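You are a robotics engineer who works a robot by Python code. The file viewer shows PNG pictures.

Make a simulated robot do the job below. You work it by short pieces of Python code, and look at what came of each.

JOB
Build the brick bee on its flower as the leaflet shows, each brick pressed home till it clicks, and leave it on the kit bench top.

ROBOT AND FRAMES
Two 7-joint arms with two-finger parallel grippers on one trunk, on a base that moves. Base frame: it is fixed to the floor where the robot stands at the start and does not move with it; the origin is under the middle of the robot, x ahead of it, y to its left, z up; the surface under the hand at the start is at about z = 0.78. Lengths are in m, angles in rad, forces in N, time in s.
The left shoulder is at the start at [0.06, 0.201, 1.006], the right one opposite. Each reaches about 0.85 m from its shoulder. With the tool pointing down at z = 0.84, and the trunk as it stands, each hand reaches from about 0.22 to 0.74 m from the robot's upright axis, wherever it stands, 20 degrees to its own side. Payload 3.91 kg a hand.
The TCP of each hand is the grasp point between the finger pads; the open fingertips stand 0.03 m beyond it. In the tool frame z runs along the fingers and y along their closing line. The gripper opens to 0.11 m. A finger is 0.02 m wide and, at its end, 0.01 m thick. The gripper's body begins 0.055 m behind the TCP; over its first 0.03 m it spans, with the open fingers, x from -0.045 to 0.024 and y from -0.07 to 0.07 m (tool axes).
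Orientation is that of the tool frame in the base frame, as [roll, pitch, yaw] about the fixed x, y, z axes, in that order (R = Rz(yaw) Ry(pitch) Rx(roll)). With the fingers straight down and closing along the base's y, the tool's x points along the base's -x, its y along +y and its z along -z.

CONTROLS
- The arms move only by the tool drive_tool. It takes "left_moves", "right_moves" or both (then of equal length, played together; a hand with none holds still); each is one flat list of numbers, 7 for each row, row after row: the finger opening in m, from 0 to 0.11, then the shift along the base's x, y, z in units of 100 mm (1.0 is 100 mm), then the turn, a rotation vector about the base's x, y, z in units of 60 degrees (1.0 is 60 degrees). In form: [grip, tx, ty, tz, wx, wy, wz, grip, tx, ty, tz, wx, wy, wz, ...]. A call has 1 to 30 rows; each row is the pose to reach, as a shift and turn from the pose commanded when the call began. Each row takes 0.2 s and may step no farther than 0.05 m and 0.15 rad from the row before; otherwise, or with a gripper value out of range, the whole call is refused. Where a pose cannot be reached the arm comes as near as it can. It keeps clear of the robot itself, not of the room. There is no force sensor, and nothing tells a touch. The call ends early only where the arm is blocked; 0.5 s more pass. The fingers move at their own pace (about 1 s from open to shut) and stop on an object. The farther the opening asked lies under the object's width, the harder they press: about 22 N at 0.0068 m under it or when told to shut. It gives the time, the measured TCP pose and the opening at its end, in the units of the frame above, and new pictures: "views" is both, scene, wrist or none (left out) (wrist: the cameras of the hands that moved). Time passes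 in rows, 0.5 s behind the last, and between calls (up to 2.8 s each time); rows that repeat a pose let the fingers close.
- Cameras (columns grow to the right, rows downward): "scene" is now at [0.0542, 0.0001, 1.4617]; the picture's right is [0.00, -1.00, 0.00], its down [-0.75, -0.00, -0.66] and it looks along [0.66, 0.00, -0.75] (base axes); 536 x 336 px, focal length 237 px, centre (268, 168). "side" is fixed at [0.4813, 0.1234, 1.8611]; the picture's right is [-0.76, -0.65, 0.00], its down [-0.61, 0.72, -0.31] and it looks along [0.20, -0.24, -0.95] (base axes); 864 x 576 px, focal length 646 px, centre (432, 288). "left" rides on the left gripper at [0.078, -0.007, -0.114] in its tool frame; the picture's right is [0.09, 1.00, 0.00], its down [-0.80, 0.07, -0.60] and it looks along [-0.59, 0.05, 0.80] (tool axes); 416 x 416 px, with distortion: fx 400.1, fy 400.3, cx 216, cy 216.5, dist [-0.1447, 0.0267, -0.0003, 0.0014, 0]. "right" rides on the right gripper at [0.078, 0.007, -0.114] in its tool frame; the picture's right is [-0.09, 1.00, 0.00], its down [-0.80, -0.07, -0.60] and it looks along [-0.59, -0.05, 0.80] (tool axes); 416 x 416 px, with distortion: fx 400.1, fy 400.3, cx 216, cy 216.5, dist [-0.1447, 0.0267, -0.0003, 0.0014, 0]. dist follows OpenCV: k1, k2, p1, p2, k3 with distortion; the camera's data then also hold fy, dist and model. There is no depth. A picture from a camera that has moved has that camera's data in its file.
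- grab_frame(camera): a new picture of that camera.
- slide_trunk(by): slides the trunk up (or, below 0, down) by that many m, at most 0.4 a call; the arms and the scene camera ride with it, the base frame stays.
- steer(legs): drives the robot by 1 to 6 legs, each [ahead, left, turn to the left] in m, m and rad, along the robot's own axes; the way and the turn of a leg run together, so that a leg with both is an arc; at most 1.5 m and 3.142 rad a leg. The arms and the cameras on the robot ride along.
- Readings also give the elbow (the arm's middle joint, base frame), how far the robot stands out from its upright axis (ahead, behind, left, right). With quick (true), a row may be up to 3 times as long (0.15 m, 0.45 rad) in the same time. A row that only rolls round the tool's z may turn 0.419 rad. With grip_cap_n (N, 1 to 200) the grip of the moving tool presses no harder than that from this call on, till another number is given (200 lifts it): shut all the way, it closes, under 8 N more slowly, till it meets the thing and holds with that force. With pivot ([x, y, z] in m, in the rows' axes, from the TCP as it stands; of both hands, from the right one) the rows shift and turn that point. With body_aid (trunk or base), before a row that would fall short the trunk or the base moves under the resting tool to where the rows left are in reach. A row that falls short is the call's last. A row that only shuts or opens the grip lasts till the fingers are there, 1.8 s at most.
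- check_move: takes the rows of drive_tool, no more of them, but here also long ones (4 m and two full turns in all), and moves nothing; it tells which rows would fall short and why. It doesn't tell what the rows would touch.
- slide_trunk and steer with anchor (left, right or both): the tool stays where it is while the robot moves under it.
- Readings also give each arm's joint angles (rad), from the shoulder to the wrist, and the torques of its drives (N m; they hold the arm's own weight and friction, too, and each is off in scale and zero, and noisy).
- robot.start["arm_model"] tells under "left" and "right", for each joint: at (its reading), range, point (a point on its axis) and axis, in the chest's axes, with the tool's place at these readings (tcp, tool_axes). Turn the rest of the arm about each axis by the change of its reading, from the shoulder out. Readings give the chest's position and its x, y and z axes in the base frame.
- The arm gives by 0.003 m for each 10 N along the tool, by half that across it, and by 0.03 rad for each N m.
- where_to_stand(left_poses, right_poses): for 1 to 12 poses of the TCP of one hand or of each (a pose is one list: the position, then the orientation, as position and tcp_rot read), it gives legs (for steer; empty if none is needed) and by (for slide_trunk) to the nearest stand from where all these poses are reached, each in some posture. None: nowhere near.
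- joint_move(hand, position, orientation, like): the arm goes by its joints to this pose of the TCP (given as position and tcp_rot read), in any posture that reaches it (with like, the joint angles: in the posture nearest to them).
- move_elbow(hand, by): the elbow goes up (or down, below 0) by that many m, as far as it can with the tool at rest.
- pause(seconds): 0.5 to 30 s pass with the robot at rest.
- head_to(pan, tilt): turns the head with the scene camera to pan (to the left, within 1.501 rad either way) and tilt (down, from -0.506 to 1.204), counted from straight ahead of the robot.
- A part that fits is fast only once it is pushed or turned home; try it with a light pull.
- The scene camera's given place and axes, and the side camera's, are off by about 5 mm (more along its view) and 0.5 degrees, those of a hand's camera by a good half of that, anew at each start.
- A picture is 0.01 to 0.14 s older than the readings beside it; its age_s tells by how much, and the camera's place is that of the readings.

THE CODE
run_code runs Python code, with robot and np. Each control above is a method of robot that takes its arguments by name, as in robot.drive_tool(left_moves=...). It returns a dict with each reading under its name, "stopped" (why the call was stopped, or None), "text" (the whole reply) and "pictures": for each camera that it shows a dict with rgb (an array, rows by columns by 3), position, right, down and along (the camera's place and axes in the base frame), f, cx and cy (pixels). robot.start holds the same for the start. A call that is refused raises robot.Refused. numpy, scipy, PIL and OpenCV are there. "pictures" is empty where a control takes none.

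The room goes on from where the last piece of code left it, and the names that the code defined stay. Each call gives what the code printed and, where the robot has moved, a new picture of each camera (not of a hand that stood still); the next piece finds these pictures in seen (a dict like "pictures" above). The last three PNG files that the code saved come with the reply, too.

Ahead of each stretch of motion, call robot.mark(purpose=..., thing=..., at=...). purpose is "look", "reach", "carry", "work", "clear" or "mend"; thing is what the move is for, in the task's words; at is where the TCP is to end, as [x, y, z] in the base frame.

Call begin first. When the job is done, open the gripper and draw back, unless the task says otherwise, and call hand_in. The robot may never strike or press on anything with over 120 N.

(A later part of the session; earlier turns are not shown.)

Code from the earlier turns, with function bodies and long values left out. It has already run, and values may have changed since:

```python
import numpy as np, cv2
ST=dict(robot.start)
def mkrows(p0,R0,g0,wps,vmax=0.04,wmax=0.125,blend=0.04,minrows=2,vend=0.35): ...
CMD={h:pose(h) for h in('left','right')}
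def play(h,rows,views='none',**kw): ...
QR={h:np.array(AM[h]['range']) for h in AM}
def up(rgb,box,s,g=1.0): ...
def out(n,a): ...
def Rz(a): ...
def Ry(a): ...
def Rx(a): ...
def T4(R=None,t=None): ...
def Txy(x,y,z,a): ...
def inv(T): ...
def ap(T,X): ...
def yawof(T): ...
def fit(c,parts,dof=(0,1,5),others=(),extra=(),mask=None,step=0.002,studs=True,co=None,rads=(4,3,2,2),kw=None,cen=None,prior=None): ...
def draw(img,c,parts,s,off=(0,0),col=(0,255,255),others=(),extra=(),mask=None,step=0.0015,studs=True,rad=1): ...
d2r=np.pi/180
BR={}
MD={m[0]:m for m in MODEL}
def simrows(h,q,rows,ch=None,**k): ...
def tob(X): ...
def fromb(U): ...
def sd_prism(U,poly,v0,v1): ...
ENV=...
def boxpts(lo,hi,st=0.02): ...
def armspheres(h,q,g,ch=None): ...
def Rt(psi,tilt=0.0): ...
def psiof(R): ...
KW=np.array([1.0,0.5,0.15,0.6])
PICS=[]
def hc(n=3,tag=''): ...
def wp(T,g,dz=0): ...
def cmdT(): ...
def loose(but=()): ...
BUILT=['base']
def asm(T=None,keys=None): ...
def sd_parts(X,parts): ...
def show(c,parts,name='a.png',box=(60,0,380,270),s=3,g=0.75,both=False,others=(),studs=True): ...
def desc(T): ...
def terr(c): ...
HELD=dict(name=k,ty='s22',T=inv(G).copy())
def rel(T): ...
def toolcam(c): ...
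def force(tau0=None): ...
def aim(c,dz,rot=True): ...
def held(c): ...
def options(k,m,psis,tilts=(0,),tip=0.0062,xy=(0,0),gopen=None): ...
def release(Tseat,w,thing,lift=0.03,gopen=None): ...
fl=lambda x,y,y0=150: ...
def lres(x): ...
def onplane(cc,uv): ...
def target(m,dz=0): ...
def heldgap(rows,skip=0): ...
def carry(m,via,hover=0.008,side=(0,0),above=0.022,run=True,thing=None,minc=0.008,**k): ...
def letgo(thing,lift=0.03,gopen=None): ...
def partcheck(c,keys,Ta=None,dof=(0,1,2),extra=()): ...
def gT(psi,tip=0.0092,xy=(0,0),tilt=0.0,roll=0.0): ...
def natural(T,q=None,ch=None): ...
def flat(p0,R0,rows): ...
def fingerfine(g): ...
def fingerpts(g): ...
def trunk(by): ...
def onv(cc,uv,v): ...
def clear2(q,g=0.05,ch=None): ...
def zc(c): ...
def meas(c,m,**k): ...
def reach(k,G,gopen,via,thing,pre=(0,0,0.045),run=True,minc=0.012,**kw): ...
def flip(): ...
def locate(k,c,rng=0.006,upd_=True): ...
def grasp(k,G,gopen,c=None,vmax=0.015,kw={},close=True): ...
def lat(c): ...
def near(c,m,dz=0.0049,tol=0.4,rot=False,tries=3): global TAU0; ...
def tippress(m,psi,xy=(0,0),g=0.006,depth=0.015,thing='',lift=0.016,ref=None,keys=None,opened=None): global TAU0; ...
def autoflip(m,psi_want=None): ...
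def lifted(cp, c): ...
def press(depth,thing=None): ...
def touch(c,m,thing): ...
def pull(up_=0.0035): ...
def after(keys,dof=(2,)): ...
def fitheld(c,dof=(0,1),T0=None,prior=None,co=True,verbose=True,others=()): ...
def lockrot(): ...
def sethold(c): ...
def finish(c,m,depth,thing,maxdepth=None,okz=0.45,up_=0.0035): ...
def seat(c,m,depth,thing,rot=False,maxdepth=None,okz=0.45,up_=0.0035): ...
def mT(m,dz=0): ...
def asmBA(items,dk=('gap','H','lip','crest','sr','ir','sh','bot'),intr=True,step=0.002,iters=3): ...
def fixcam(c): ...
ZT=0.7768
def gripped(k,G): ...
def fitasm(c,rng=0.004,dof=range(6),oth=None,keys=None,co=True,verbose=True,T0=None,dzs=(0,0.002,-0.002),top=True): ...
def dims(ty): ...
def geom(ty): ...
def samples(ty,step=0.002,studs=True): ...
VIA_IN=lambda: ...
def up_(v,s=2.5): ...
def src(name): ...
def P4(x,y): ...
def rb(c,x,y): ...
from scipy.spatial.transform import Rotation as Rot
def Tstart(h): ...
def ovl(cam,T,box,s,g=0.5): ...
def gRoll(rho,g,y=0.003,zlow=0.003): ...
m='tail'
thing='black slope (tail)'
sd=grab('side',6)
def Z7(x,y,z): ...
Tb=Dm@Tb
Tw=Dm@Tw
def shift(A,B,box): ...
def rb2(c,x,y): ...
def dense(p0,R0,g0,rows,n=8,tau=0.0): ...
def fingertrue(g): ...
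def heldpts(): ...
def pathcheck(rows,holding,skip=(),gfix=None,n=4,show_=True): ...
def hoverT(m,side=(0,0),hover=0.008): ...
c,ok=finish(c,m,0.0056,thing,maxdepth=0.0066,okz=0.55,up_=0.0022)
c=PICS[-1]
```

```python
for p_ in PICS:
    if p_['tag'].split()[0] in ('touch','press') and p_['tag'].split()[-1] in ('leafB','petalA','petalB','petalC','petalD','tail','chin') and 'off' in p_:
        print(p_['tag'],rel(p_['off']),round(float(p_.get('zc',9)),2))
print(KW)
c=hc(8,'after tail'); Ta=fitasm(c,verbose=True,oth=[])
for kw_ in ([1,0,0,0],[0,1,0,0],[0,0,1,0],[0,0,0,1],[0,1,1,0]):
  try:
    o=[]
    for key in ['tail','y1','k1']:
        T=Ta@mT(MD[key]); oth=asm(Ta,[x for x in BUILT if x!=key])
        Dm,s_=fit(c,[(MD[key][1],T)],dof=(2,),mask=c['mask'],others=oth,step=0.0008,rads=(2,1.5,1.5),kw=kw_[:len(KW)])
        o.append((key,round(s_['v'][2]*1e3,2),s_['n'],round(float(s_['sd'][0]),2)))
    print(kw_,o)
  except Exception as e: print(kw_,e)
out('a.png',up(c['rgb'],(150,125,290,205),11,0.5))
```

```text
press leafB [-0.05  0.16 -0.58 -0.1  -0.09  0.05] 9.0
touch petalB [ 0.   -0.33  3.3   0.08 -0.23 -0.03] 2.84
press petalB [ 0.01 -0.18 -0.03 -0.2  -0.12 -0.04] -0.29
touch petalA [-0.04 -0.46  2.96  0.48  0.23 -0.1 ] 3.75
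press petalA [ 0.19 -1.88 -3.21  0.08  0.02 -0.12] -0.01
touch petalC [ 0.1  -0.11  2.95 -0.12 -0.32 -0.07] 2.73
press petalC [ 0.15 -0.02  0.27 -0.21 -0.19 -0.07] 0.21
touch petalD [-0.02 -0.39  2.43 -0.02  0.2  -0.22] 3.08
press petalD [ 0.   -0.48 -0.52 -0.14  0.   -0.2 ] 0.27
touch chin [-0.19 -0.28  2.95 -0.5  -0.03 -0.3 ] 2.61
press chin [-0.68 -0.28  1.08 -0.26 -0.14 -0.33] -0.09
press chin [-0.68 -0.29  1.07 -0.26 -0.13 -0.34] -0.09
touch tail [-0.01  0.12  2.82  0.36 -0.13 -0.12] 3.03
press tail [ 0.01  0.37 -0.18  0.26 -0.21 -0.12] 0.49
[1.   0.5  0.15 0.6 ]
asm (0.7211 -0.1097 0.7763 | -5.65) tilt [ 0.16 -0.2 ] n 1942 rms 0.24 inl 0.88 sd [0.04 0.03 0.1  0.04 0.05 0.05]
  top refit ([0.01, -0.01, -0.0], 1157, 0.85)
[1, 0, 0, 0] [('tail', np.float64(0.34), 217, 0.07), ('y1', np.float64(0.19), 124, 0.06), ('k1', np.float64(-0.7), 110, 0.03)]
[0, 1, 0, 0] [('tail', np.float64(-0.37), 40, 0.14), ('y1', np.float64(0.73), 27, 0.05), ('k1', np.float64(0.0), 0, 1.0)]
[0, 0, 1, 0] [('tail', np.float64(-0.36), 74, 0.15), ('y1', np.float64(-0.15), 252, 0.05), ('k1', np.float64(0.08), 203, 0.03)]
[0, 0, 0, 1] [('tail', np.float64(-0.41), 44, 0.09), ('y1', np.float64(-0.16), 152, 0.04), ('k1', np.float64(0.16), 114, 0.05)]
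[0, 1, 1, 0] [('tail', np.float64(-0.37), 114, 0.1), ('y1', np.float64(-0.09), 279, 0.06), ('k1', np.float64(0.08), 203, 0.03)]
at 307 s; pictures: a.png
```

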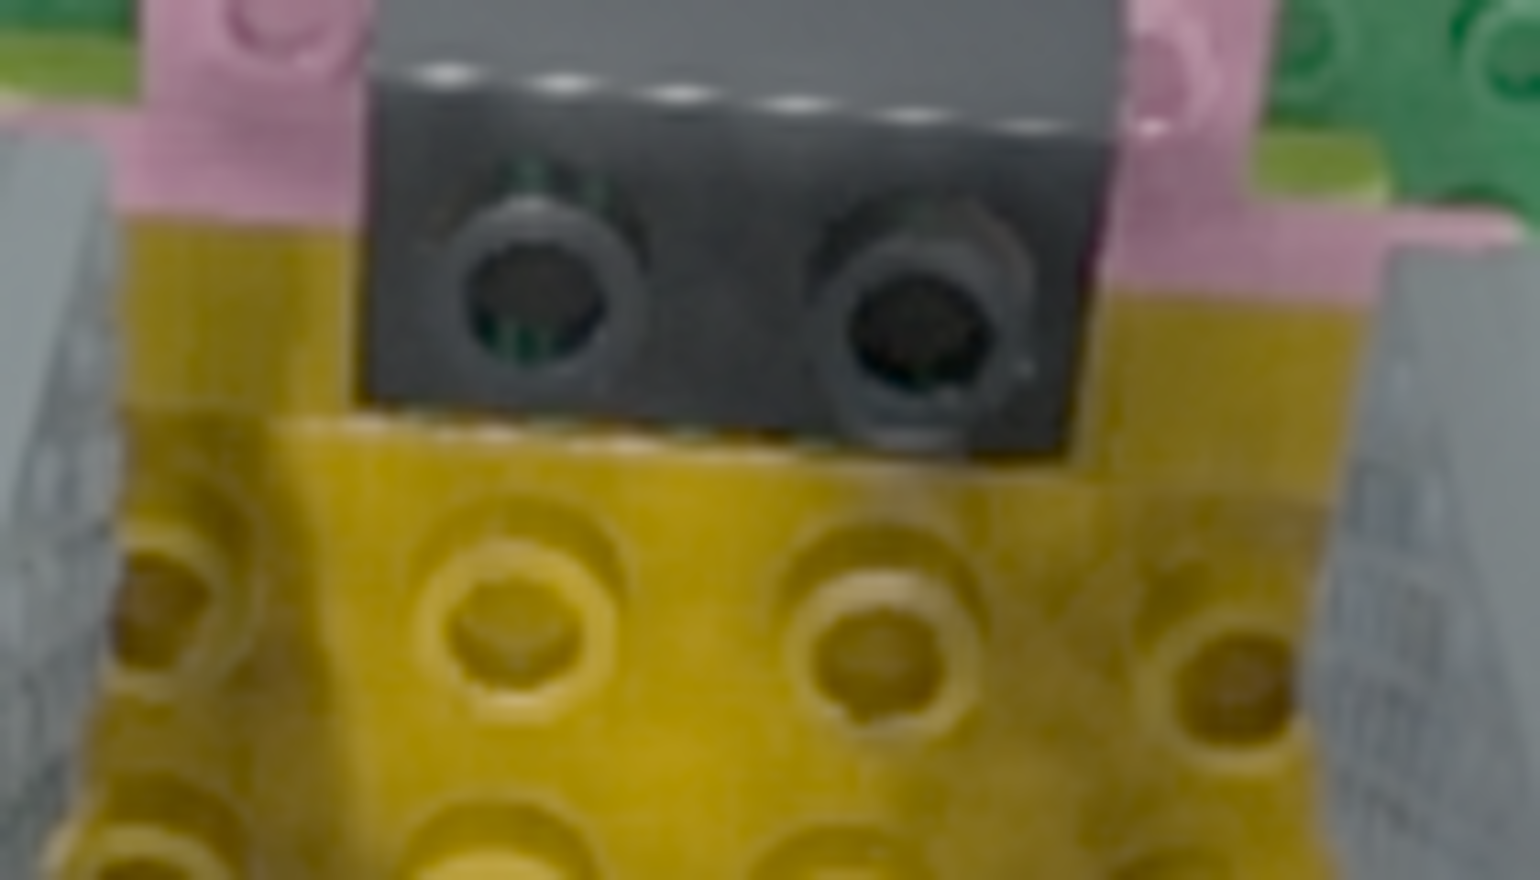

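```python
BR['green'][1]=Txy(Ta[0,3],Ta[1,3],ZT,yawof(Ta))
def leanT(x,y,yaw,th):
    # brick frame: +y toward the raised edge; low edge (y=-16) on the bench; (x,y) = middle of the low edge
    return T4(Rz(yaw),[x,y,ZT])@T4(Rx(th),[0,0,0])@T4(None,[0,0.0159,0])
best=[]
for th in (8,11.5,15,19,23):
    yaw=28*d2r; e=Tb[:3,3]-0.016*np.array([-np.sin(yaw),np.cos(yaw),0])
    T_=leanT(e[0],e[1],yaw,th*d2r)
    Dm,s_=fit(sd,[('b22k',T_)],others=[('p23',Tw)],co=dict(rng=0.006,st=0.0007,arng=0.12,ast=0.03),step=0.001,rads=(2,1.5,1.5)); T_=Dm@T_
    print(th,desc(T_),round(s_['rms'],3),round(s_['inl'],2),round(s_['sc'],3)); best.append((s_['sc'],T_,th))
T_=max(best,key=lambda x:x[0])[1]
box=(305,250,355,315); a=up(sd['rgb'],box,16,0.45); b=a.copy()
draw(b,sd,[('b22k',T_),('p23',Tw)],16,box[:2],step=0.002,studs=True,rad=1.2); out('a.png',np.hstack([a,b]))
print((ap(inv(Tw),ap(T_,np.array([[0.016,0.016,0],[-0.016,0.016,0],[0,-0.016,0]])))*1e3).round(1))
```

```text
8 (0.8652 -0.0539 0.7790 | 34.83) 0.308 0.7 3.198
11.5 (0.8645 -0.0533 0.7800 | 34.36) 0.274 0.74 3.229
15 (0.8636 -0.0524 0.7809 | 34.30) 0.253 0.72 3.244
19 (0.8632 -0.0520 0.7820 | 35.13) 0.275 0.71 3.104
23 (0.8627 -0.0514 0.7830 | 34.88) 0.257 0.69 2.966
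[[-20.9 -12.2   8.3]
 [-25.4  19.5   8.3]
 [-53.7  -0.7  -0. ]]
at 307 s; pictures: a.png
```

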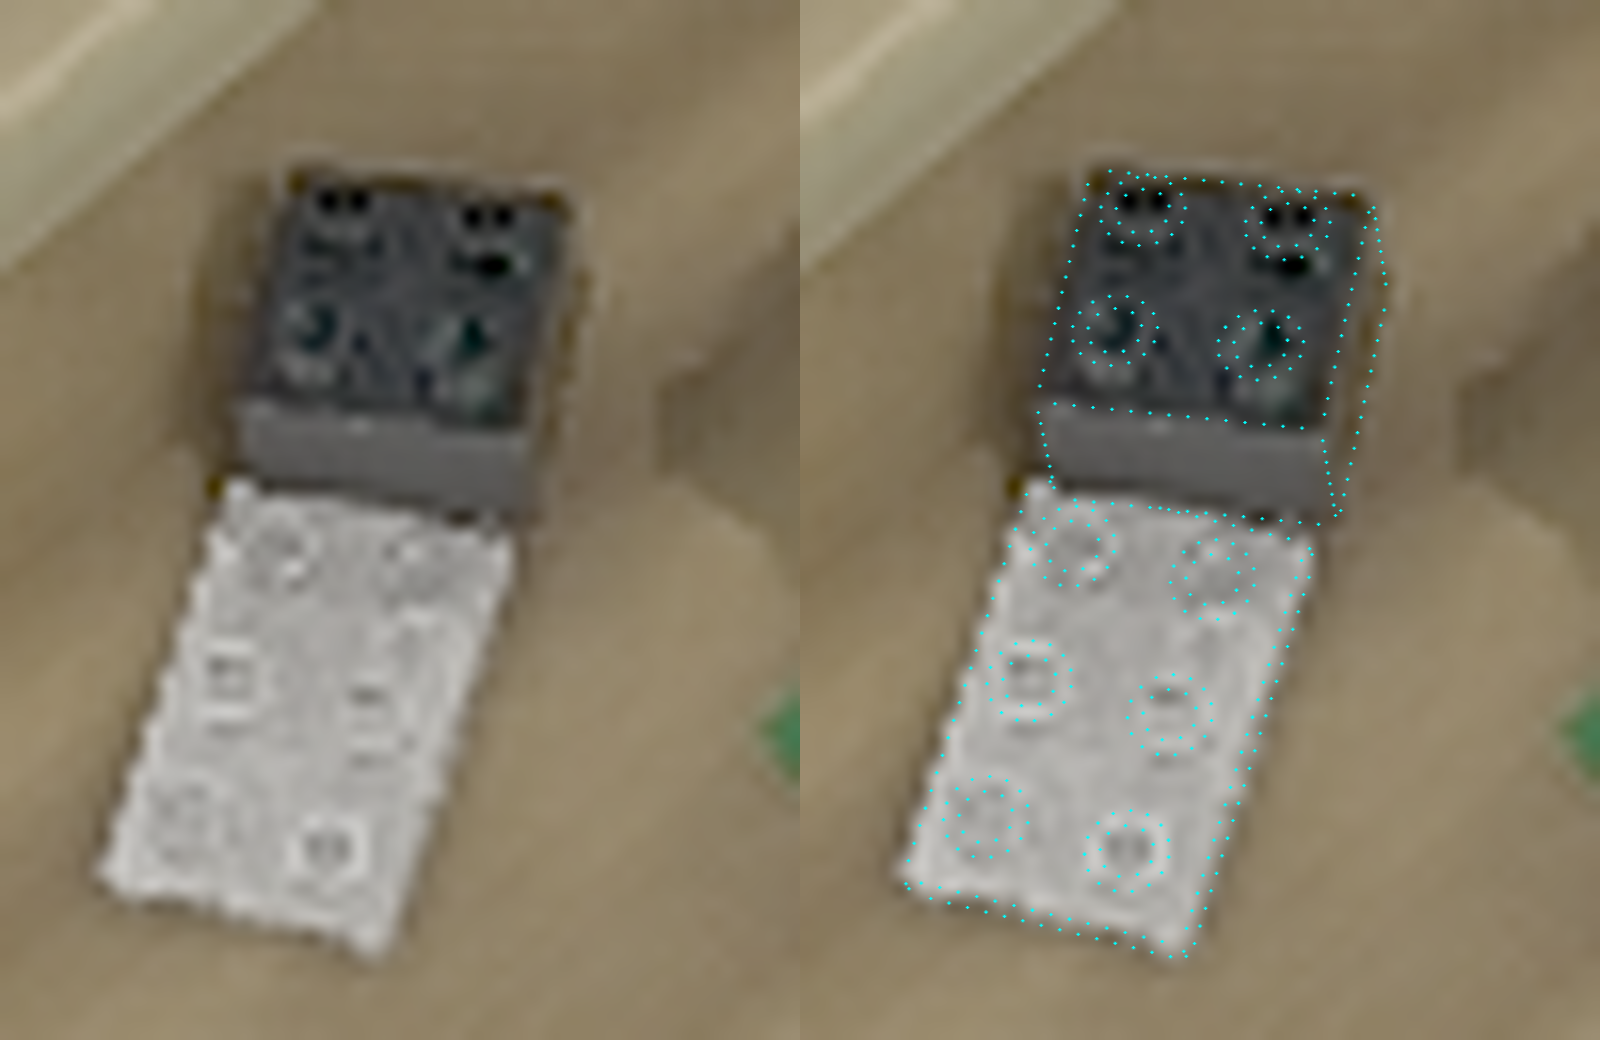

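```python
Tl=leanT(0,0,34.3*d2r,13*d2r); Tl[:2,3]=[0.8641+0.001,-0.0529-0.003]
BR['black22']=['b22k',Tl]; print(tob(Tl[:3,3]))
HANDF=np.vstack([boxpts(np.array([-0.025,-0.059,-0.10]),np.array([0.025,0.059,-0.055]),0.008),boxpts(np.array([-0.047,-0.026,-0.10]),np.array([-0.025,0.026,-0.055]),0.008),boxpts(np.array([0.055,-0.028,-0.145]),np.array([0.105,0.018,-0.098]),0.008)])
def gT2(psi,tilt,tip=0.0058,x=0.0):
    """tool in the brick frame: turn psi, lean toward the camera side by tilt; lowest fingertip corner tip over the brick's bottom; x: tip centre toward the camera"""
    R0=Rt(psi); a=R0[:,1]; 
    R=Rot.from_rotvec(a*tilt).as_matrix()@R0
    if (-R[:,2])@R0[:,0]*tilt<0: R=Rot.from_rotvec(-a*tilt).as_matrix()@R0
    return T4(R,R0[:,0]*x+np.array([0,0,tip+0.01*abs(np.sin(tilt))])-R[:,2]*0.0334)
def posecheck(T,g,skip=(),parts=None):
    q,e=natural(T); X,r_,nm=armspheres('left',q,g); U=tob(X); o={}
    for kk,(poly,v0,v1) in ENV.items():
        d=sd_prism(U,poly,v0,v1)-r_; j=d.argmin()
        if d[j]<0.03: o[kk]=(round(1e3*float(d[j])),nm[j])
    parts=loose(list(skip))+asm() if parts is None else parts
    F=ap(T,fingertrue(g))
    return 'W %.0f e%.3f q7 %.2f'%(psiof(T)/d2r,e,q[6]),o,'hand %.0f finger %.1f tipz %.1f'%(1e3*sd_parts(ap(T,HANDF),parts).min(),1e3*sd_parts(F,parts).min(),1e3*(F[:,2].min()-ZT))
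for ps,nm_ in ((0,'b'),(-90,'a')):
    for tl in ((0,4,8,12) if nm_=='b' else (13,20,26)):
        G=gT2(ps*d2r,tl*d2r,tip=0.0075,x=0.002-0.01*np.sin(tl*d2r))
        print(nm_,tl,posecheck(Tl@G,0.042,['black22']))
        Tp=BR['green'][1]@mT(MD['chin'])@T4(Rz(-ps*d2r),[0,0,0])@G
        print('      place',posecheck(Tp,0.031,parts=asm()), posecheck(T4(None,[0,0,0.034])@Tp,0.045,parts=asm())[1])
```

```text
[ 0.4227 -0.0081  0.7804]
b 0 ('W 34 e0.000 q7 0.85', {'wall': (-8, 'hand'), 'splash': (9, 'finger')}, 'hand 23 finger 4.9 tipz 3.9')
      place ('W -6 e0.000 q7 0.34', {'shelf': (27, 'fore1')}, 'hand 72 finger 3.2 tipz 103.5') {'shelf': (16, 'fore2')}
b 4 ('W 34 e0.000 q7 0.89', {'wall': (-1, 'hand'), 'splash': (12, 'finger')}, 'hand 17 finger 4.9 tipz 3.9')
      place ('W -6 e0.000 q7 0.39', {}, 'hand 71 finger 3.4 tipz 103.5') {'shelf': (20, 'fore2')}
b 8 ('W 34 e0.000 q7 0.94', {'wall': (7, 'hand'), 'splash': (14, 'finger')}, 'hand 9 finger 4.9 tipz 3.9')
      place ('W -6 e0.000 q7 0.44', {}, 'hand 69 finger 3.3 tipz 103.5') {'shelf': (25, 'fore2')}
b 12 ('W 34 e0.000 q7 0.99', {'wall': (13, 'hand'), 'splash': (17, 'finger')}, 'hand 1 finger 4.9 tipz 3.9')
      place ('W -6 e0.000 q7 0.51', {}, 'hand 67 finger 3.2 tipz 103.5') {}
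a 13 ('W -56 e0.000 q7 -0.72', {'wall': (8, 'hand'), 'splash': (12, 'finger')}, 'hand 24 finger 6.6 tipz 13.0')
      place ('W -6 e0.000 q7 0.53', {}, 'hand 67 finger 3.2 tipz 103.5') {}
a 20 ('W -56 e0.000 q7 -0.81', {'shelf': (29, 'upper'), 'wall': (14, 'hand'), 'splash': (15, 'finger')}, 'hand 22 finger 6.3 tipz 12.7')
      place ('W -6 e0.000 q7 0.72', {}, 'hand 62 finger 3.1 tipz 103.5') {}
a 26 ('W -56 e0.000 q7 -0.92', {'shelf': (29, 'upper'), 'wall': (19, 'hand'), 'splash': (17, 'finger')}, 'hand 23 finger 7.2 tipz 12.4')
      place ('W -6 e0.000 q7 0.96', {}, 'hand 57 finger 2.3 tipz 103.5') {}
at 307 s; pictures: none, as the robot has not moved
```

```python
def pathcheck(rows,holding,skip=(),n=4,show_=True):
    g0=ST['left_gripper_width']; parts=loose(list(skip))+asm(); res_=[]; hres=9
    B=ap(HELD['T'],heldpts()) if holding else np.zeros((0,3))
    rr_=[(p,R,g0 if holding else g) for p,R,g in rows]; top=asm()[-8:]
    for tau in (0,0.12,0.25):
        o=[]
        for p,R,g in dense(*CMD['left'],g0,rr_,n=n,tau=tau):
            X=np.vstack([B,fingertrue(g)]+([fingertrue(g0)] if (not holding and len(o)<4*n and abs(g-g0)>0.002) else []))
            o.append(min(sd_parts(ap(T4(R,p),X),parts).min(),0.099))
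            if len(o)%2==0 and tau!=0.12: hres=min(hres,sd_parts(ap(T4(R,p),HANDF),top).min())
        res_.append(o)
    gaps=np.array(res_).min(0).reshape(-1,n).min(1)
    D_=dense(*CMD['left'],g0,rr_,n=2,tau=0.0); D2=dense(*CMD['left'],g0,rr_,n=2,tau=0.2); q0=np.array(ST['left_joint angles']); worst={'model':(round(float(hres),4),'hand',-1)}
    for DD in (D_,D2):
        Q,E=simrows('left',q0,DD)
        for i,(q,(p,R,g)) in enumerate(zip(Q,DD)):
            X,r_,nm=armspheres('left',q,g); U=tob(X)
            for kk,(poly,v0,v1) in ENV.items():
                d=sd_prism(U,poly,v0,v1)-r_; j=d.argmin()
                if d[j]<worst.get(kk,(9,))[0]: worst[kk]=(round(float(d[j]),4),nm[j],i//2)
    lim=np.minimum(Q-QR['left'][:,0],QR['left'][:,1]-Q).min()
    if show_: print('rows',len(rows),'ikerr %.4f lim %.2f'%(E.max(),lim),'q',Q[-1].round(2)); print(' gaps',[int(round(x*1e3)) for x in gaps]); print(' arm',{a:b for a,b in worst.items() if b[0]<0.035})
    return gaps,worst,E.max()
k='black22'; m='chin'; thing='black 2x2 brick'; gopen=0.046
G=gT2(-90*d2r,13*d2r,tip=0.0058,x=0.0007); Tg=Tl@G; print(posecheck(Tg,gopen,[k])); print(tob(Tg[:3,3]),tob(CMD['left'][0]))
Tpre=T4(None,fromb([-0.008,0,0.045])-fromb([0,0,0]))@Tg
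wps=[(fromb([0.30,-0.068,0.943]),Rt(-8*d2r),gopen),(fromb([0.362,-0.04,0.938]),Rt(-25*d2r),gopen),(fromb([0.402,-0.018,0.905]),Rt(-48*d2r),gopen),wp(Tpre,gopen)]
rows=mkrows(*CMD['left'],gopen,wps,blend=0.015,vmax=0.035,wmax=0.14)
gaps,worst,e_=pathcheck(rows,False)
```

```text
('W -56 e0.000 q7 -0.72', {'wall': (9, 'hand'), 'splash': (12, 'finger')}, 'hand 23 finger 5.2 tipz 11.6')
[ 0.4235 -0.009   0.8218] [ 0.2266 -0.0795  0.9449]
rows 10 ikerr 0.0000 lim 0.72 q [ 1.07  0.58 -0.17  1.29 -0.04  0.95 -0.71]
 gaps [15, 14, 13, 10, 8, 4, 7, 11, 16, 21, 25, 25, 25]
 arm {'model': (0.0298, 'hand', -1), 'leaflet': (0.0203, 'hand', 0), 'shelf': (0.0137, 'fore1', 6), 'wall': (0.0165, 'hand', 9), 'splash': (0.0285, 'finger', 9)}
at 307 s; pictures: none, as the robot has not moved
```

```python
wps=[(fromb([0.305,-0.066,0.944]),Rt(-8*d2r),gopen),(fromb([0.368,-0.022,0.940]),Rt(-26*d2r),gopen),(fromb([0.405,-0.006,0.908]),Rt(-48*d2r),gopen),wp(Tpre,gopen)]
rows=mkrows(*CMD['left'],gopen,wps,blend=0.012,vmax=0.033,wmax=0.14)
gaps,worst,e_=pathcheck(rows,False)
if gaps.min()>=0.009 and min(v[0] for v in worst.values())>0.011:
    robot.mark(purpose='mend',thing=thing,at=[float(x) for x in Tg[:3,3]])
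    r=play('left',rows); c=hc(5,'pre black22 again'); cpre=c
    show(c,[tuple(BR['black22']),tuple(BR['white_mid'])],'a.png',box=(130,0,310,200),s=4.5,g=0.55,both=True)
```

```text
rows 11 ikerr 0.0000 lim 0.72 q [ 1.07  0.58 -0.18  1.29 -0.04  0.95 -0.71]
 gaps [15, 15, 14, 13, 11, 10, 8, 14, 18, 22, 25, 25, 25, 25]
 arm {'model': (0.0298, 'hand', -1), 'leaflet': (0.0195, 'hand', 4), 'shelf': (0.0121, 'fore1', 7), 'wall': (0.0165, 'hand', 10), 'splash': (0.0285, 'finger', 10)}
at 307 s; pictures: none, as the robot has not moved
```

```python
wps=[(fromb([0.305,-0.064,0.945]),Rt(-8*d2r),gopen),(fromb([0.368,-0.014,0.940]),Rt(-26*d2r),gopen),(fromb([0.405,-0.002,0.908]),Rt(-48*d2r),gopen),wp(Tpre,gopen)]
rows=mkrows(*CMD['left'],gopen,wps,blend=0.012,vmax=0.033,wmax=0.14)
gaps,worst,e_=pathcheck(rows,False)
if gaps.min()>=0.009 and min(v[0] for v in worst.values())>0.011:
    robot.mark(purpose='mend',thing=thing,at=[float(x) for x in Tg[:3,3]])
    r=play('left',rows); c=hc(5,'pre black22 again'); cpre=c
    show(c,[tuple(BR['black22']),tuple(BR['white_mid'])],'a.png',box=(130,0,310,200),s=4.5,g=0.55,both=True)
```

```text
rows 11 ikerr 0.0000 lim 0.72 q [ 1.06  0.58 -0.18  1.29 -0.03  0.95 -0.72]
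 gaps [15, 15, 15, 14, 12, 10, 8, 13, 20, 24, 25, 25, 25, 25]
 arm {'model': (0.0298, 'hand', -1), 'leaflet': (0.0176, 'hand', 4), 'shelf': (0.0119, 'fore1', 7), 'wall': (0.0165, 'hand', 10), 'splash': (0.0285, 'finger', 10)}
at 307 s; pictures: none, as the robot has not moved
```

```python
robot.mark(purpose='mend',thing=thing,at=[float(x) for x in Tg[:3,3]])
r=play('left',rows); c=hc(5,'pre black22 again'); cpre=c
show(c,[tuple(BR['black22']),tuple(BR['white_mid'])],'a.png',box=(130,0,310,200),s=4.5,g=0.55,both=True)
```

```text
at 310 s; pictures: scene, left, side, a.png
```

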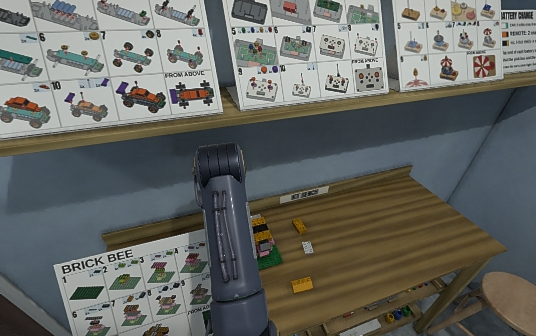

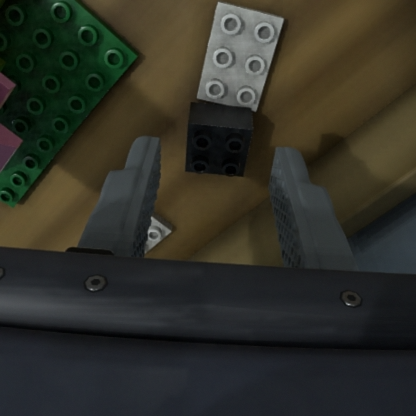

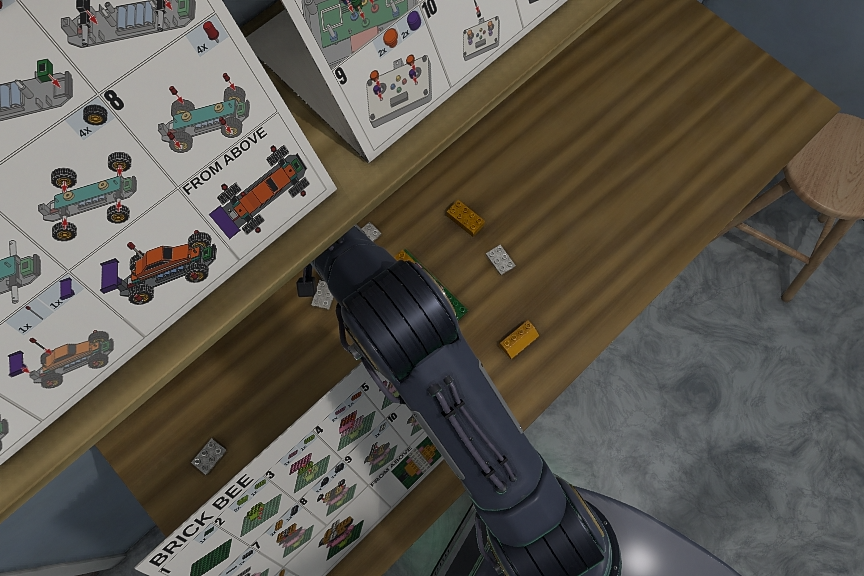

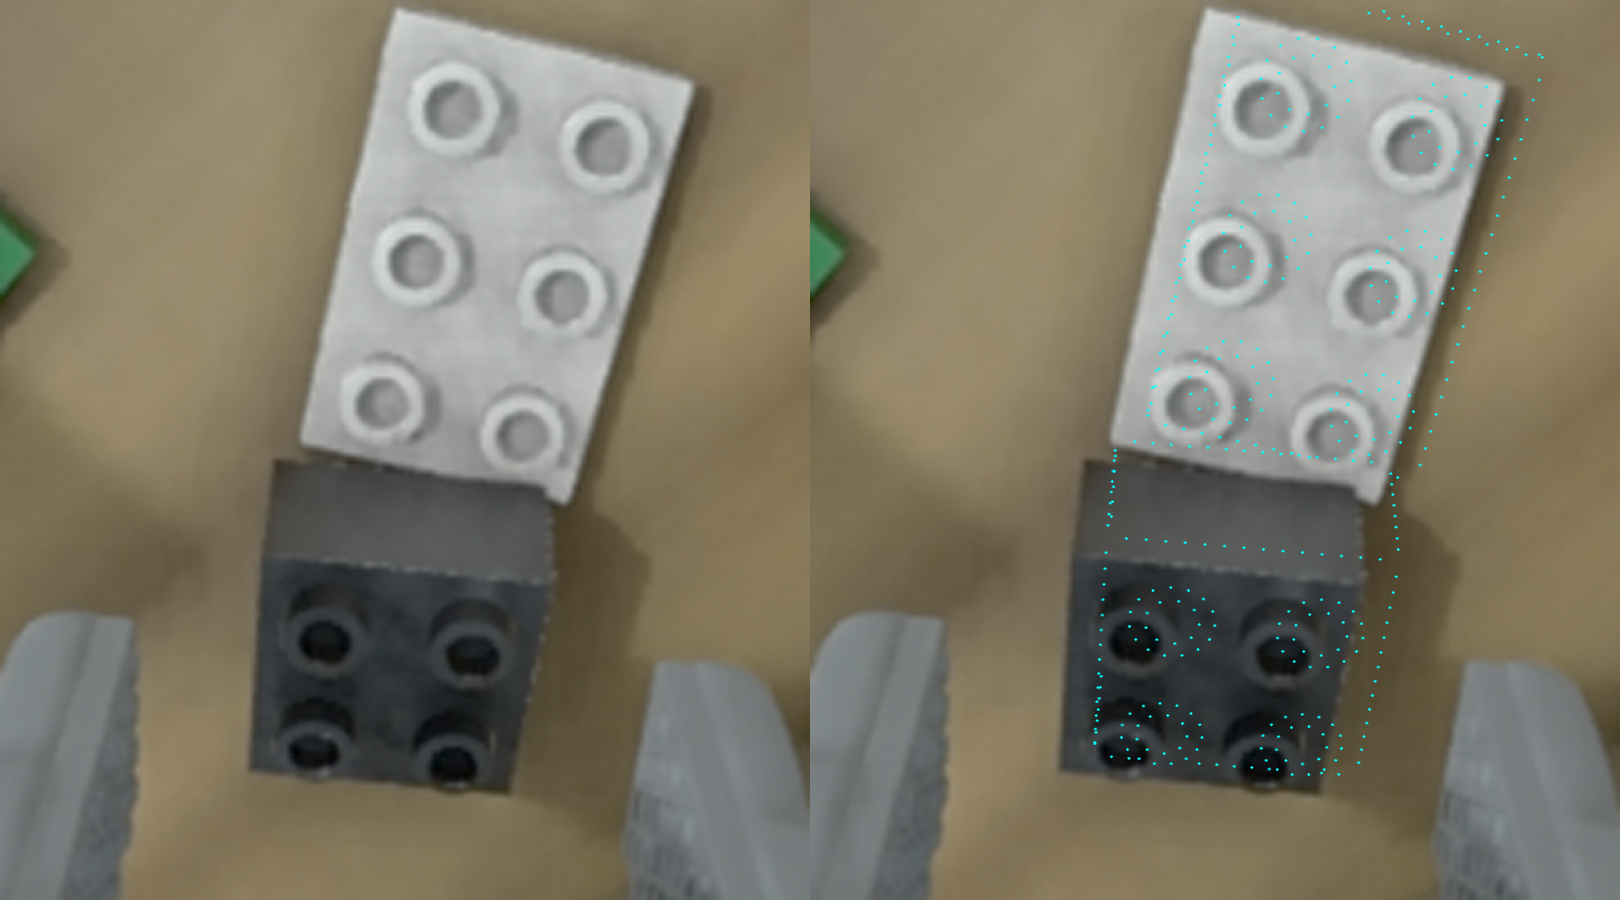

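```python
T1w,T2w=locate('white_mid',c,rng=0.006)
dzp=T2w[2,3]-ZT; oth=[('p23',T1w)]
res_=[]
for th in (9,11,12.3,14,16):
    T_=leanT(0,0,34.3*d2r,th*d2r); T_[:2,3]=Tl[:2,3]
    Dm,s_=fit(c,[('b22k',T_)],mask=c['mask'],others=oth,co=dict(rng=0.006,st=0.0007,arng=0.06,ast=0.02),step=0.001,rads=(3,2,1.5)); T_=Dm@T_
    Dm,s2=fit(c,[('b22k',T_)],dof=(0,1,2,5),mask=c['mask'],others=oth,step=0.001,rads=(2,1.5,1.5)); T2_=Dm@T_
    print(th,desc(T_),round(s_['rms'],3),round(s_['inl'],2),'| z free',round((T2_[2,3]-T_[2,3])*1e3,2),round(s2['rms'],3),round(s2['inl'],2)); res_.append(T_)
T_=res_[2]
Dm,s2=fit(c,[('b22k',T_)],dof=range(6),mask=c['mask'],others=oth,step=0.0008,rads=(2,1.5,1.5,1.2)); T6=Dm@T_
print('6dof',rel(inv(T_)@T6),s2['sd'].round(2),round(s2['rms'],3))
print('corners in plate frame',(ap(inv(T1w),ap(T_,np.array([[0.0159,0.0159,0],[-0.0159,0.0159,0]])))*1e3).round(1))
show(c,[('b22k',T_),('p23',T1w)],'a.png',box=(160,70,280,190),s=7,g=0.5,both=True)
```

```text
white_mid moved [-1.7 -4.6] -0.0 (0.8472 -0.0249 0.7768 | 116.18) n 316 rms 0.30 inl 0.91 | z free (0.8469 -0.0246 0.7784 | 116.24) 0.17 0.91 sdz 0.17
9 (0.8649 -0.0624 0.7793 | 33.33) 0.209 0.69 | z free 0.09 0.202 0.69
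11 (0.8642 -0.0614 0.7798 | 33.33) 0.192 0.77 | z free -0.37 0.181 0.76
12.3 (0.8638 -0.0607 0.7802 | 33.34) 0.24 0.86 | z free -0.76 0.225 0.85
14 (0.8633 -0.0600 0.7806 | 33.26) 0.211 0.87 | z free 0.33 0.215 0.87
16 (0.8627 -0.0590 0.7812 | 33.16) 0.236 0.71 | z free 0.22 0.231 0.71
6dof [-0.03  0.71  0.24  1.25  0.13 -0.13] [0.08 0.1  0.2  0.25 0.27 0.14] 0.148
corners in plate frame [[-22.1 -12.9   6.8]
 [-26.1  18.7   6.8]]
at 310 s; pictures: a.png
```

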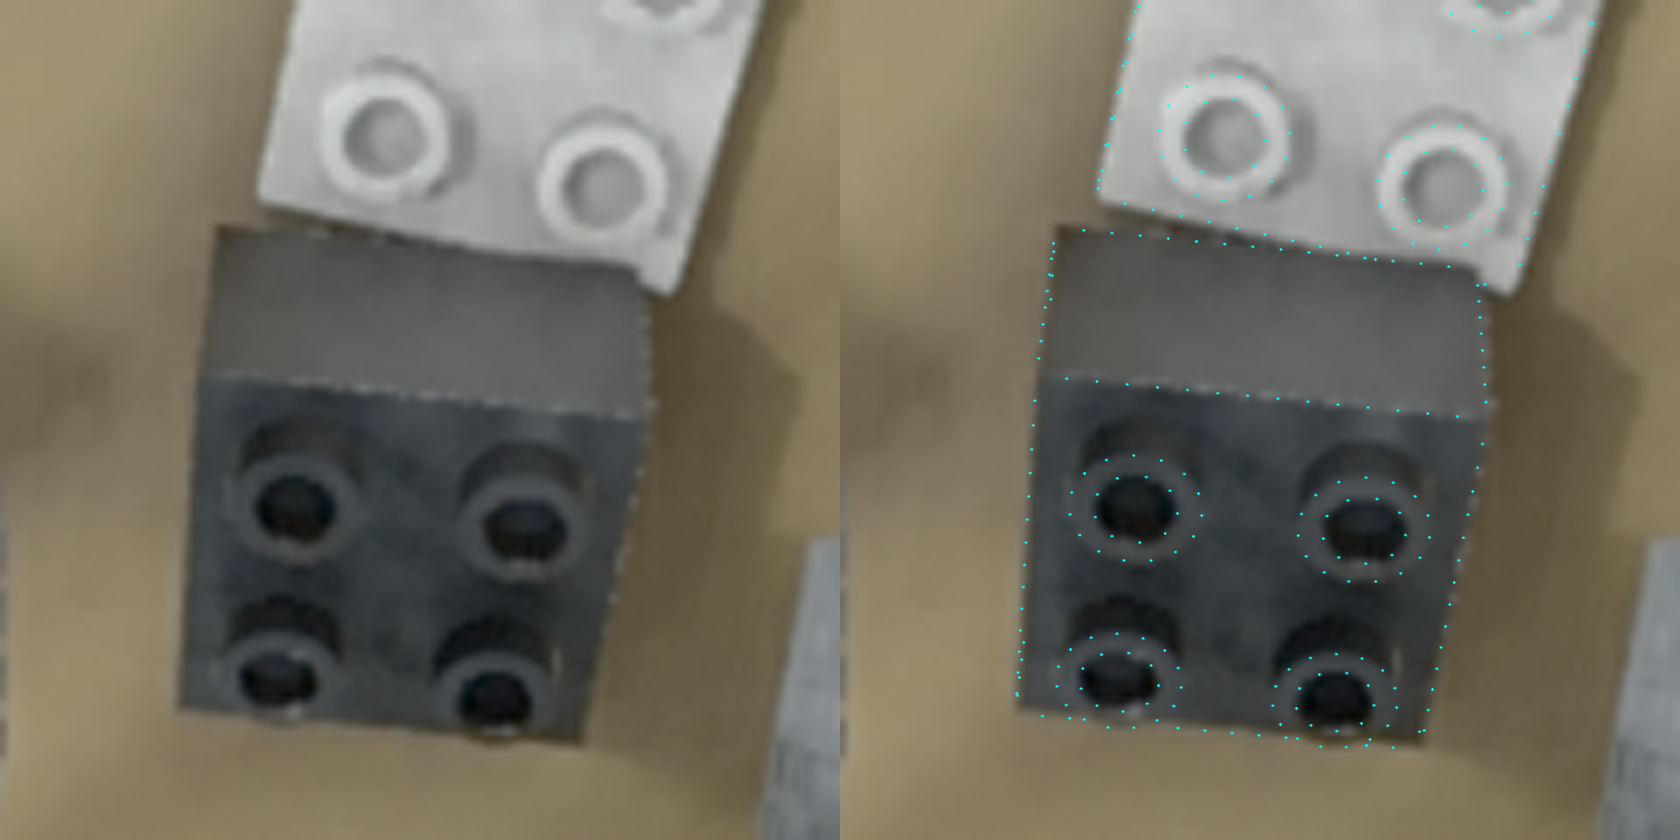

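```python
T_=leanT(0,0,33.3*d2r,12.7*d2r); T_[:2,3]=[0.8637,-0.0605]; BR[k]=['b22k',T_]
G=gT2(-90*d2r,12.7*d2r,tip=0.0055,x=0.0007); Tg=T_@G
corr=c['tool'][:3,3]-c['cmd'][:3,3]; print(corr*1e3, posecheck(Tg,gopen,[k])); Tg[:3,3]-=corr*[0.7,0.7,0.5]
rows=mkrows(*CMD['left'],gopen,[wp(Tg,gopen)],vmax=0.015); rows=[(p,R,gopen) for p,R,g in rows]
gaps,worst,e_=pathcheck(rows,False)
if gaps.min()>0.0025:
    rows+=[(Tg[:3,3],Tg[:3,:3],gopen),(Tg[:3,3],Tg[:3,:3],0.0)]
    r=play('left',rows); c=gripped(k,G); cgr=PICS[-1]
    print(rel(HELD['T']@G))
    show(c,[('b22k',c['tool']@HELD['T'])],'a.png',box=(150,100,290,240),s=6,g=0.5,both=True)
```

```text
[-0.0211  1.2529 -0.0654] ('W -57 e0.000 q7 -0.72', {'shelf': (29, 'upper'), 'wall': (9, 'hand'), 'splash': (12, 'finger')}, 'hand 21 finger 5.0 tipz 11.2')
rows 5 ikerr 0.0000 lim 1.07 q [ 1.1   0.68 -0.14  1.26 -0.05  0.87 -0.71]
 gaps [18, 9, 6, 6, 5, 5, 5, 5]
 arm {'model': (0.0193, 'hand', -1), 'shelf': (0.027, 'fore1', 0), 'wall': (0.009, 'hand', 4), 'splash': (0.0122, 'finger', 7)}
width 0.0305 terr (array([1.1, 1.3, 0.2]), array([ 0.17,  0.09, -0.05]))
planned [ 1.  -0.  41.1] seen [ 1.3   0.11 40.21] rms 0.21 inl 0.86 [0.13 0.04 0.23 0.25] table z 0.7814
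held [ 1.28 -0.01 40.24] rot [ 0.39 -0.02  0.22] n 285 rms 0.20 inl 0.86 sd [0.16 0.1  0.24 0.55 0.27 0.36]
[ 0.29  0.12 -0.85  0.    0.   -0.2 ]
at 312 s; pictures: scene, left, side, a.png
```

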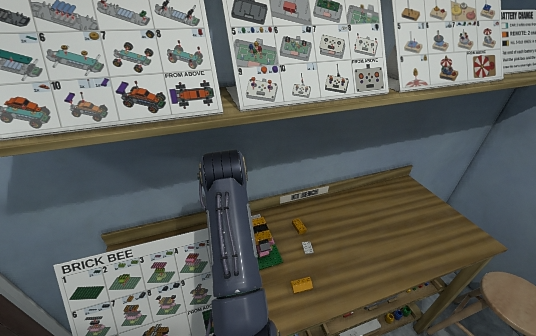

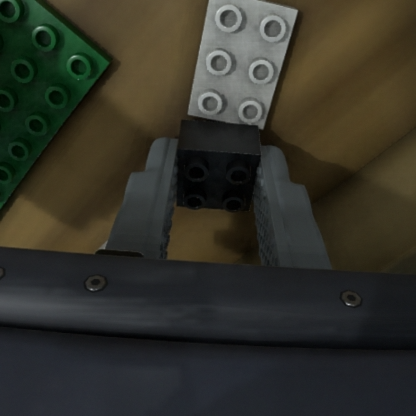

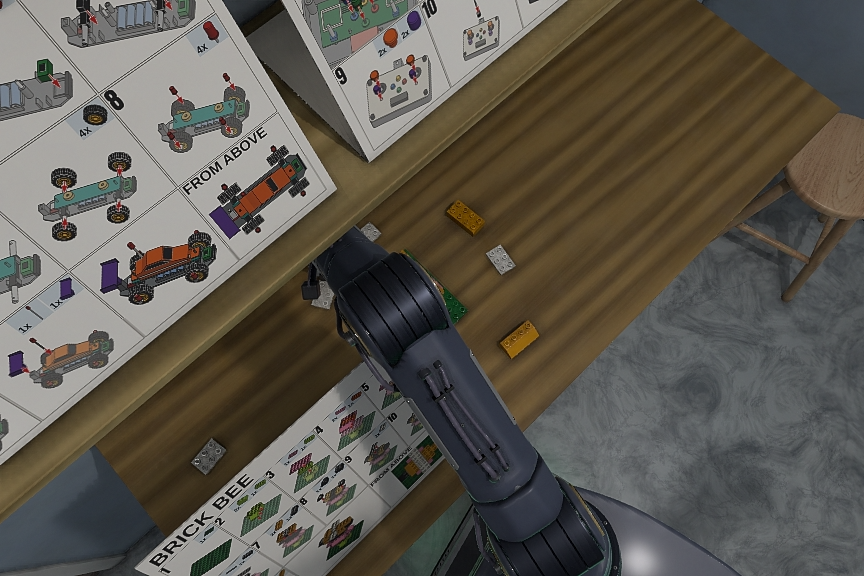

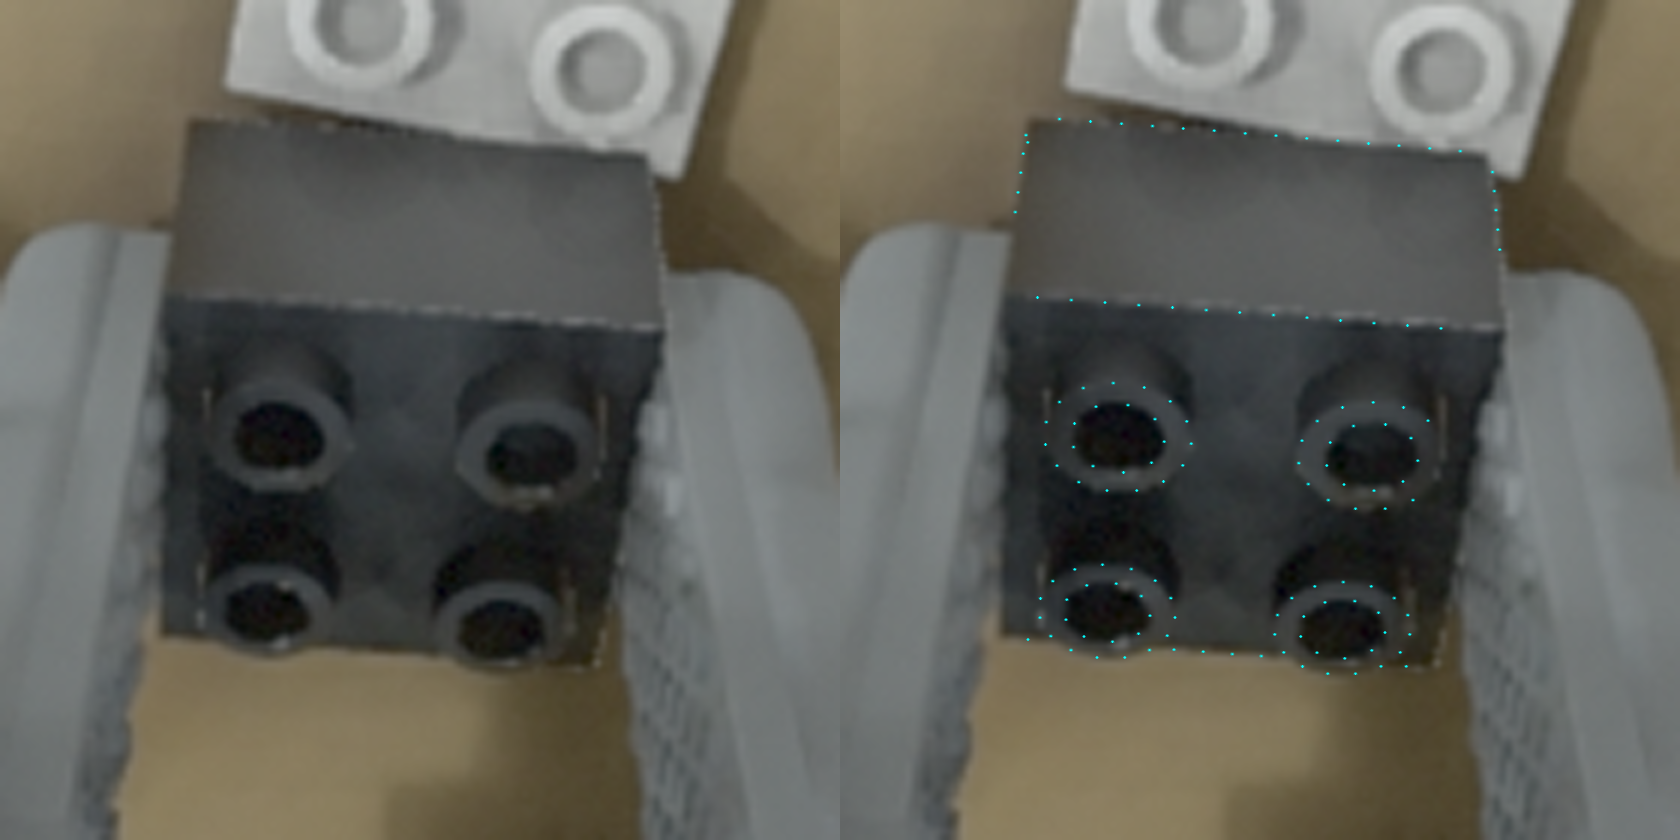

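```python
Th=inv(G); Th[:3,3]=[0.00125,0.0001,0.0403]
HELD['T']=Th@T4(Rz(-np.pi/2),[0,0,0]); HELD['G']=T4(Rz(np.pi/2),[0,0,0])@G; HELD['zs']=[0.0403]*2; HELD['lock']=True
Tt=hoverT(m,(0.006,0),0.009); print(tob(Tt[:3,3]),posecheck(Tt,0.031))
p0=tob(CMD['left'][0]); R0=CMD['left'][1]
def slerp(Ra,Rb,s): return Rot.from_rotvec(s*Rot.from_matrix(Rb@Ra.T).as_rotvec()).as_matrix()@Ra
Rb=Tt[:3,:3]
wps=[(fromb(p0+[-0.004,0,0.04]),slerp(R0,Rb,0.1),0),(fromb([0.412,-0.035,0.905]),slerp(R0,Rb,0.55),0),(fromb([0.385,-0.072,0.928]),slerp(R0,Rb,0.95),0),wp(Tt,0,0.002),wp(Tt,0)]
rows=mkrows(*CMD['left'],0,wps,blend=0.012,vmax=0.03,wmax=0.14)
gaps,worst,e_=pathcheck(rows,True)
```

```text
[ 0.3481 -0.077   0.9214] ('W -6 e0.000 q7 0.47', {}, 'hand 73 finger 9.4 tipz 109.8')
rows 10 ikerr 0.0000 lim 0.95 q [ 0.58  0.32 -0.46  1.7  -0.2   0.65  0.48]
 gaps [3, 6, 20, 33, 36, 34, 32, 20, 8, 5, 5, 5, 5]
 arm {'model': (0.0206, 'hand', -1), 'shelf': (0.0177, 'fore1', 5), 'wall': (0.0096, 'hand', 0), 'splash': (0.0185, 'finger', 0)}
at 312 s; pictures: none, as the robot has not moved
```

```python
robot.mark(purpose='mend',thing=thing,at=[float(x) for x in target(m)[:3,3]])
r=play('left',rows); c=hc(3,'hover '+m); c=meas(c,m,hdof=(0,1),verbose=True)
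Tq=aim(c,0.0049,rot=False); print('aim vs cmd',rel(inv(cmdT())@Tq))
Tq=aim(c,0.0049,rot=True); print('aim vs cmd',rel(inv(cmdT())@Tq))
show(c,asm(c['Ta'])+[('b22k',c['Tb'])],'a.png',box=(100,0,340,240),s=3.5,g=0.6,both=True)
```

```text
asm (0.7213 -0.1099 0.7760 | -5.52) tilt [ 0.22 -0.28] n 646 rms 0.22 inl 0.80 sd [0.07 0.04 0.09 0.05 0.08 0.07]
  top refit ([0.0, -0.0, 0.0], 874, 0.8)
held [ 1.25  0.08 40.3 ] rot [0. 0. 0.] n 250 rms 0.25 inl 0.81 sd [0.04 0.04]
hover chin off [ 4.72  1.25  9.06 -0.   -0.16  0.03] inhand [ 1.2  0.1 40.3] asm (0.7213 -0.1099 0.7760 | -5.52) (646, np.float64(0.22), 0.8) g 0.0305
aim vs cmd [ 5.53 -1.24  3.01  0.01  0.    0.03]
aim vs cmd [ 5.41 -1.24  3.01  0.01  0.16  0.03]
at 315 s; pictures: scene, left, side, a.png
```

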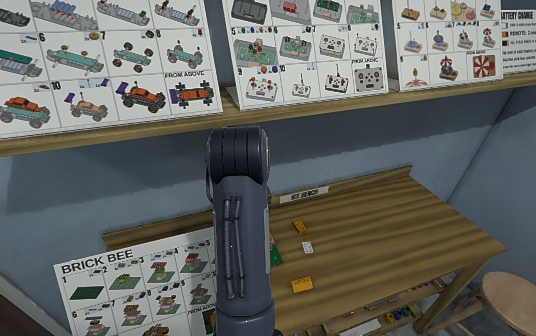

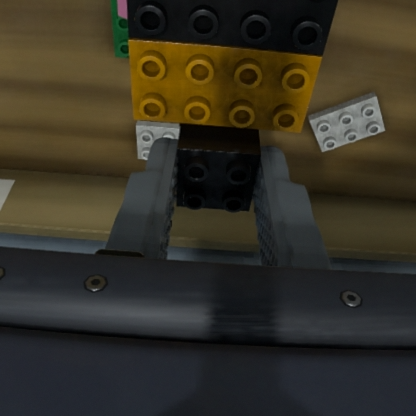

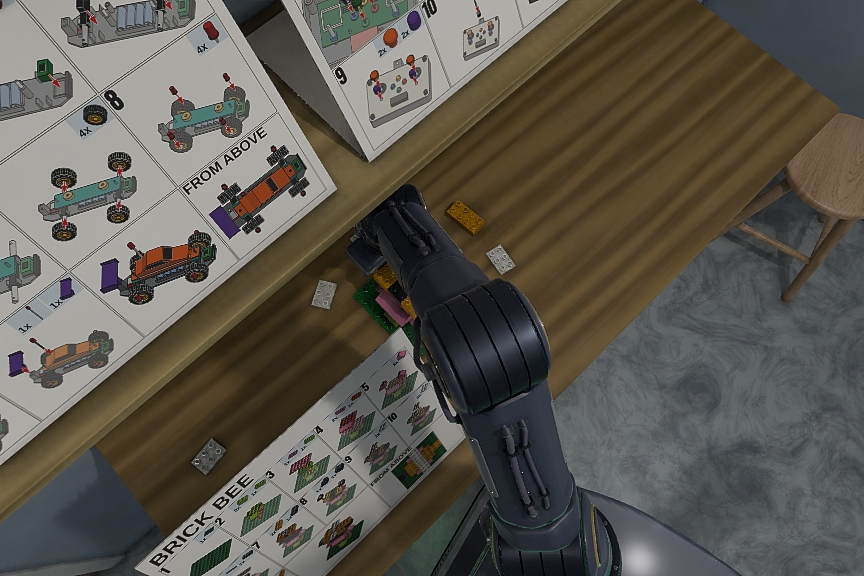

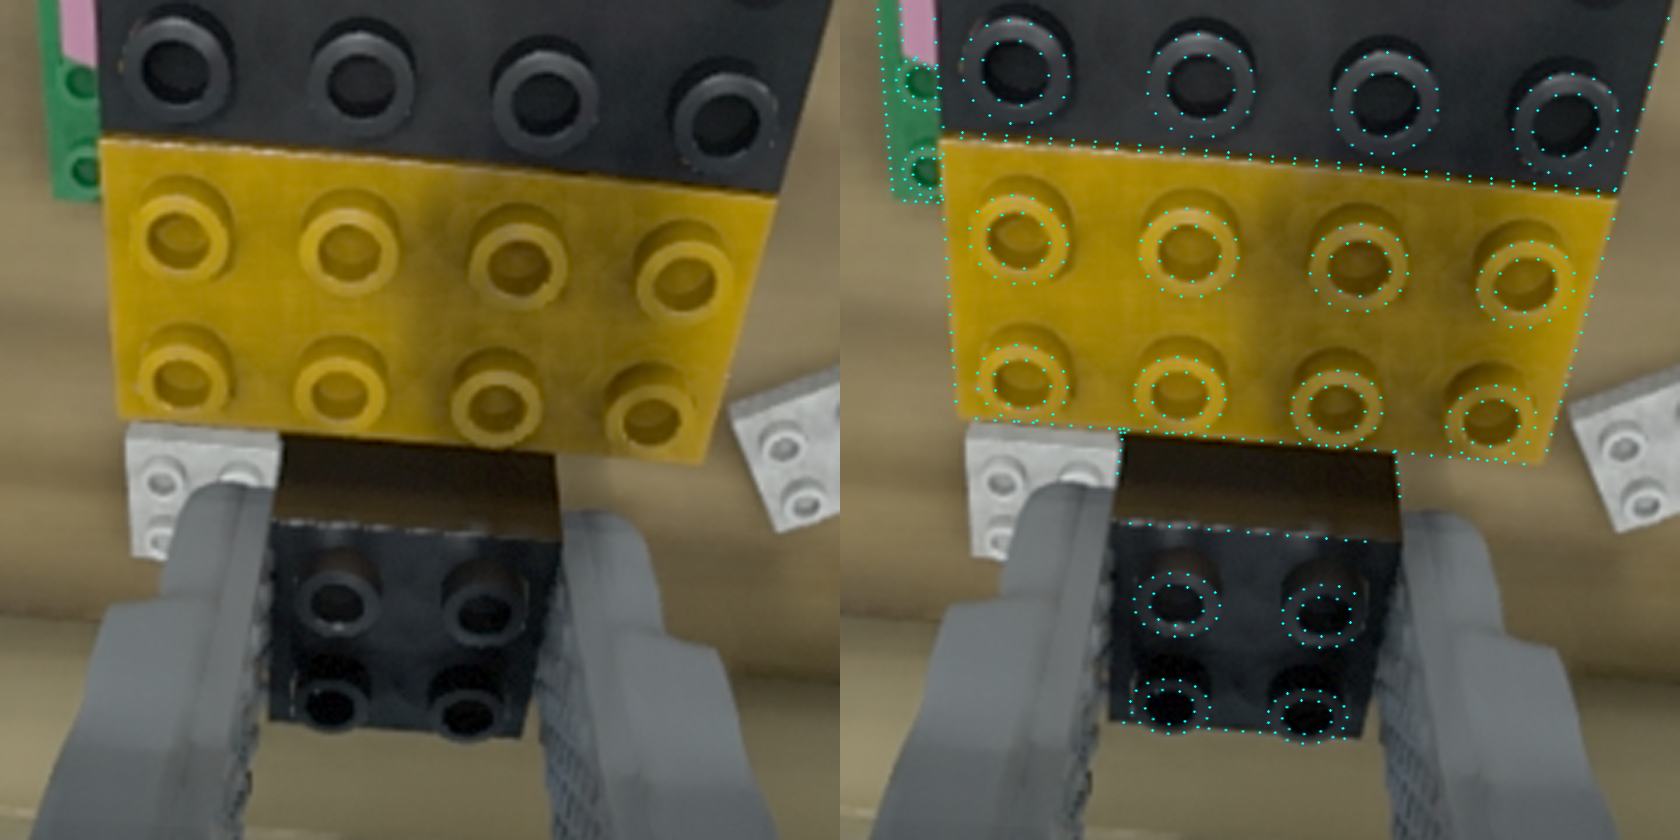

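```python
print((wp(np.eye(4)@T4(Ry(0.3),[0,0,0]),0,0.01))[0])
c=near(c,m)
c=touch(c,m,thing)
```

```text
[0.   0.   0.01]
near chin off [ 0.07 -0.28  5.18  0.02 -0.15 -0.03] inhand [ 1.2  0.1 40.3] asm (0.7222 -0.1103 0.7753 | -5.58) (682, np.float64(0.2), 0.81) g 0.0305
touch chin off [-0.45 -0.06  3.29 -0.08 -0.31 -0.05] inhand [ 1.2  0.1 40.3] asm (0.7226 -0.1090 0.7776 | -5.50) (692, np.float64(0.22), 0.82) g 0.0305
  F [-0.1 -0.9  3.6] zc 2.81
at 317 s; pictures: scene, left, side
```

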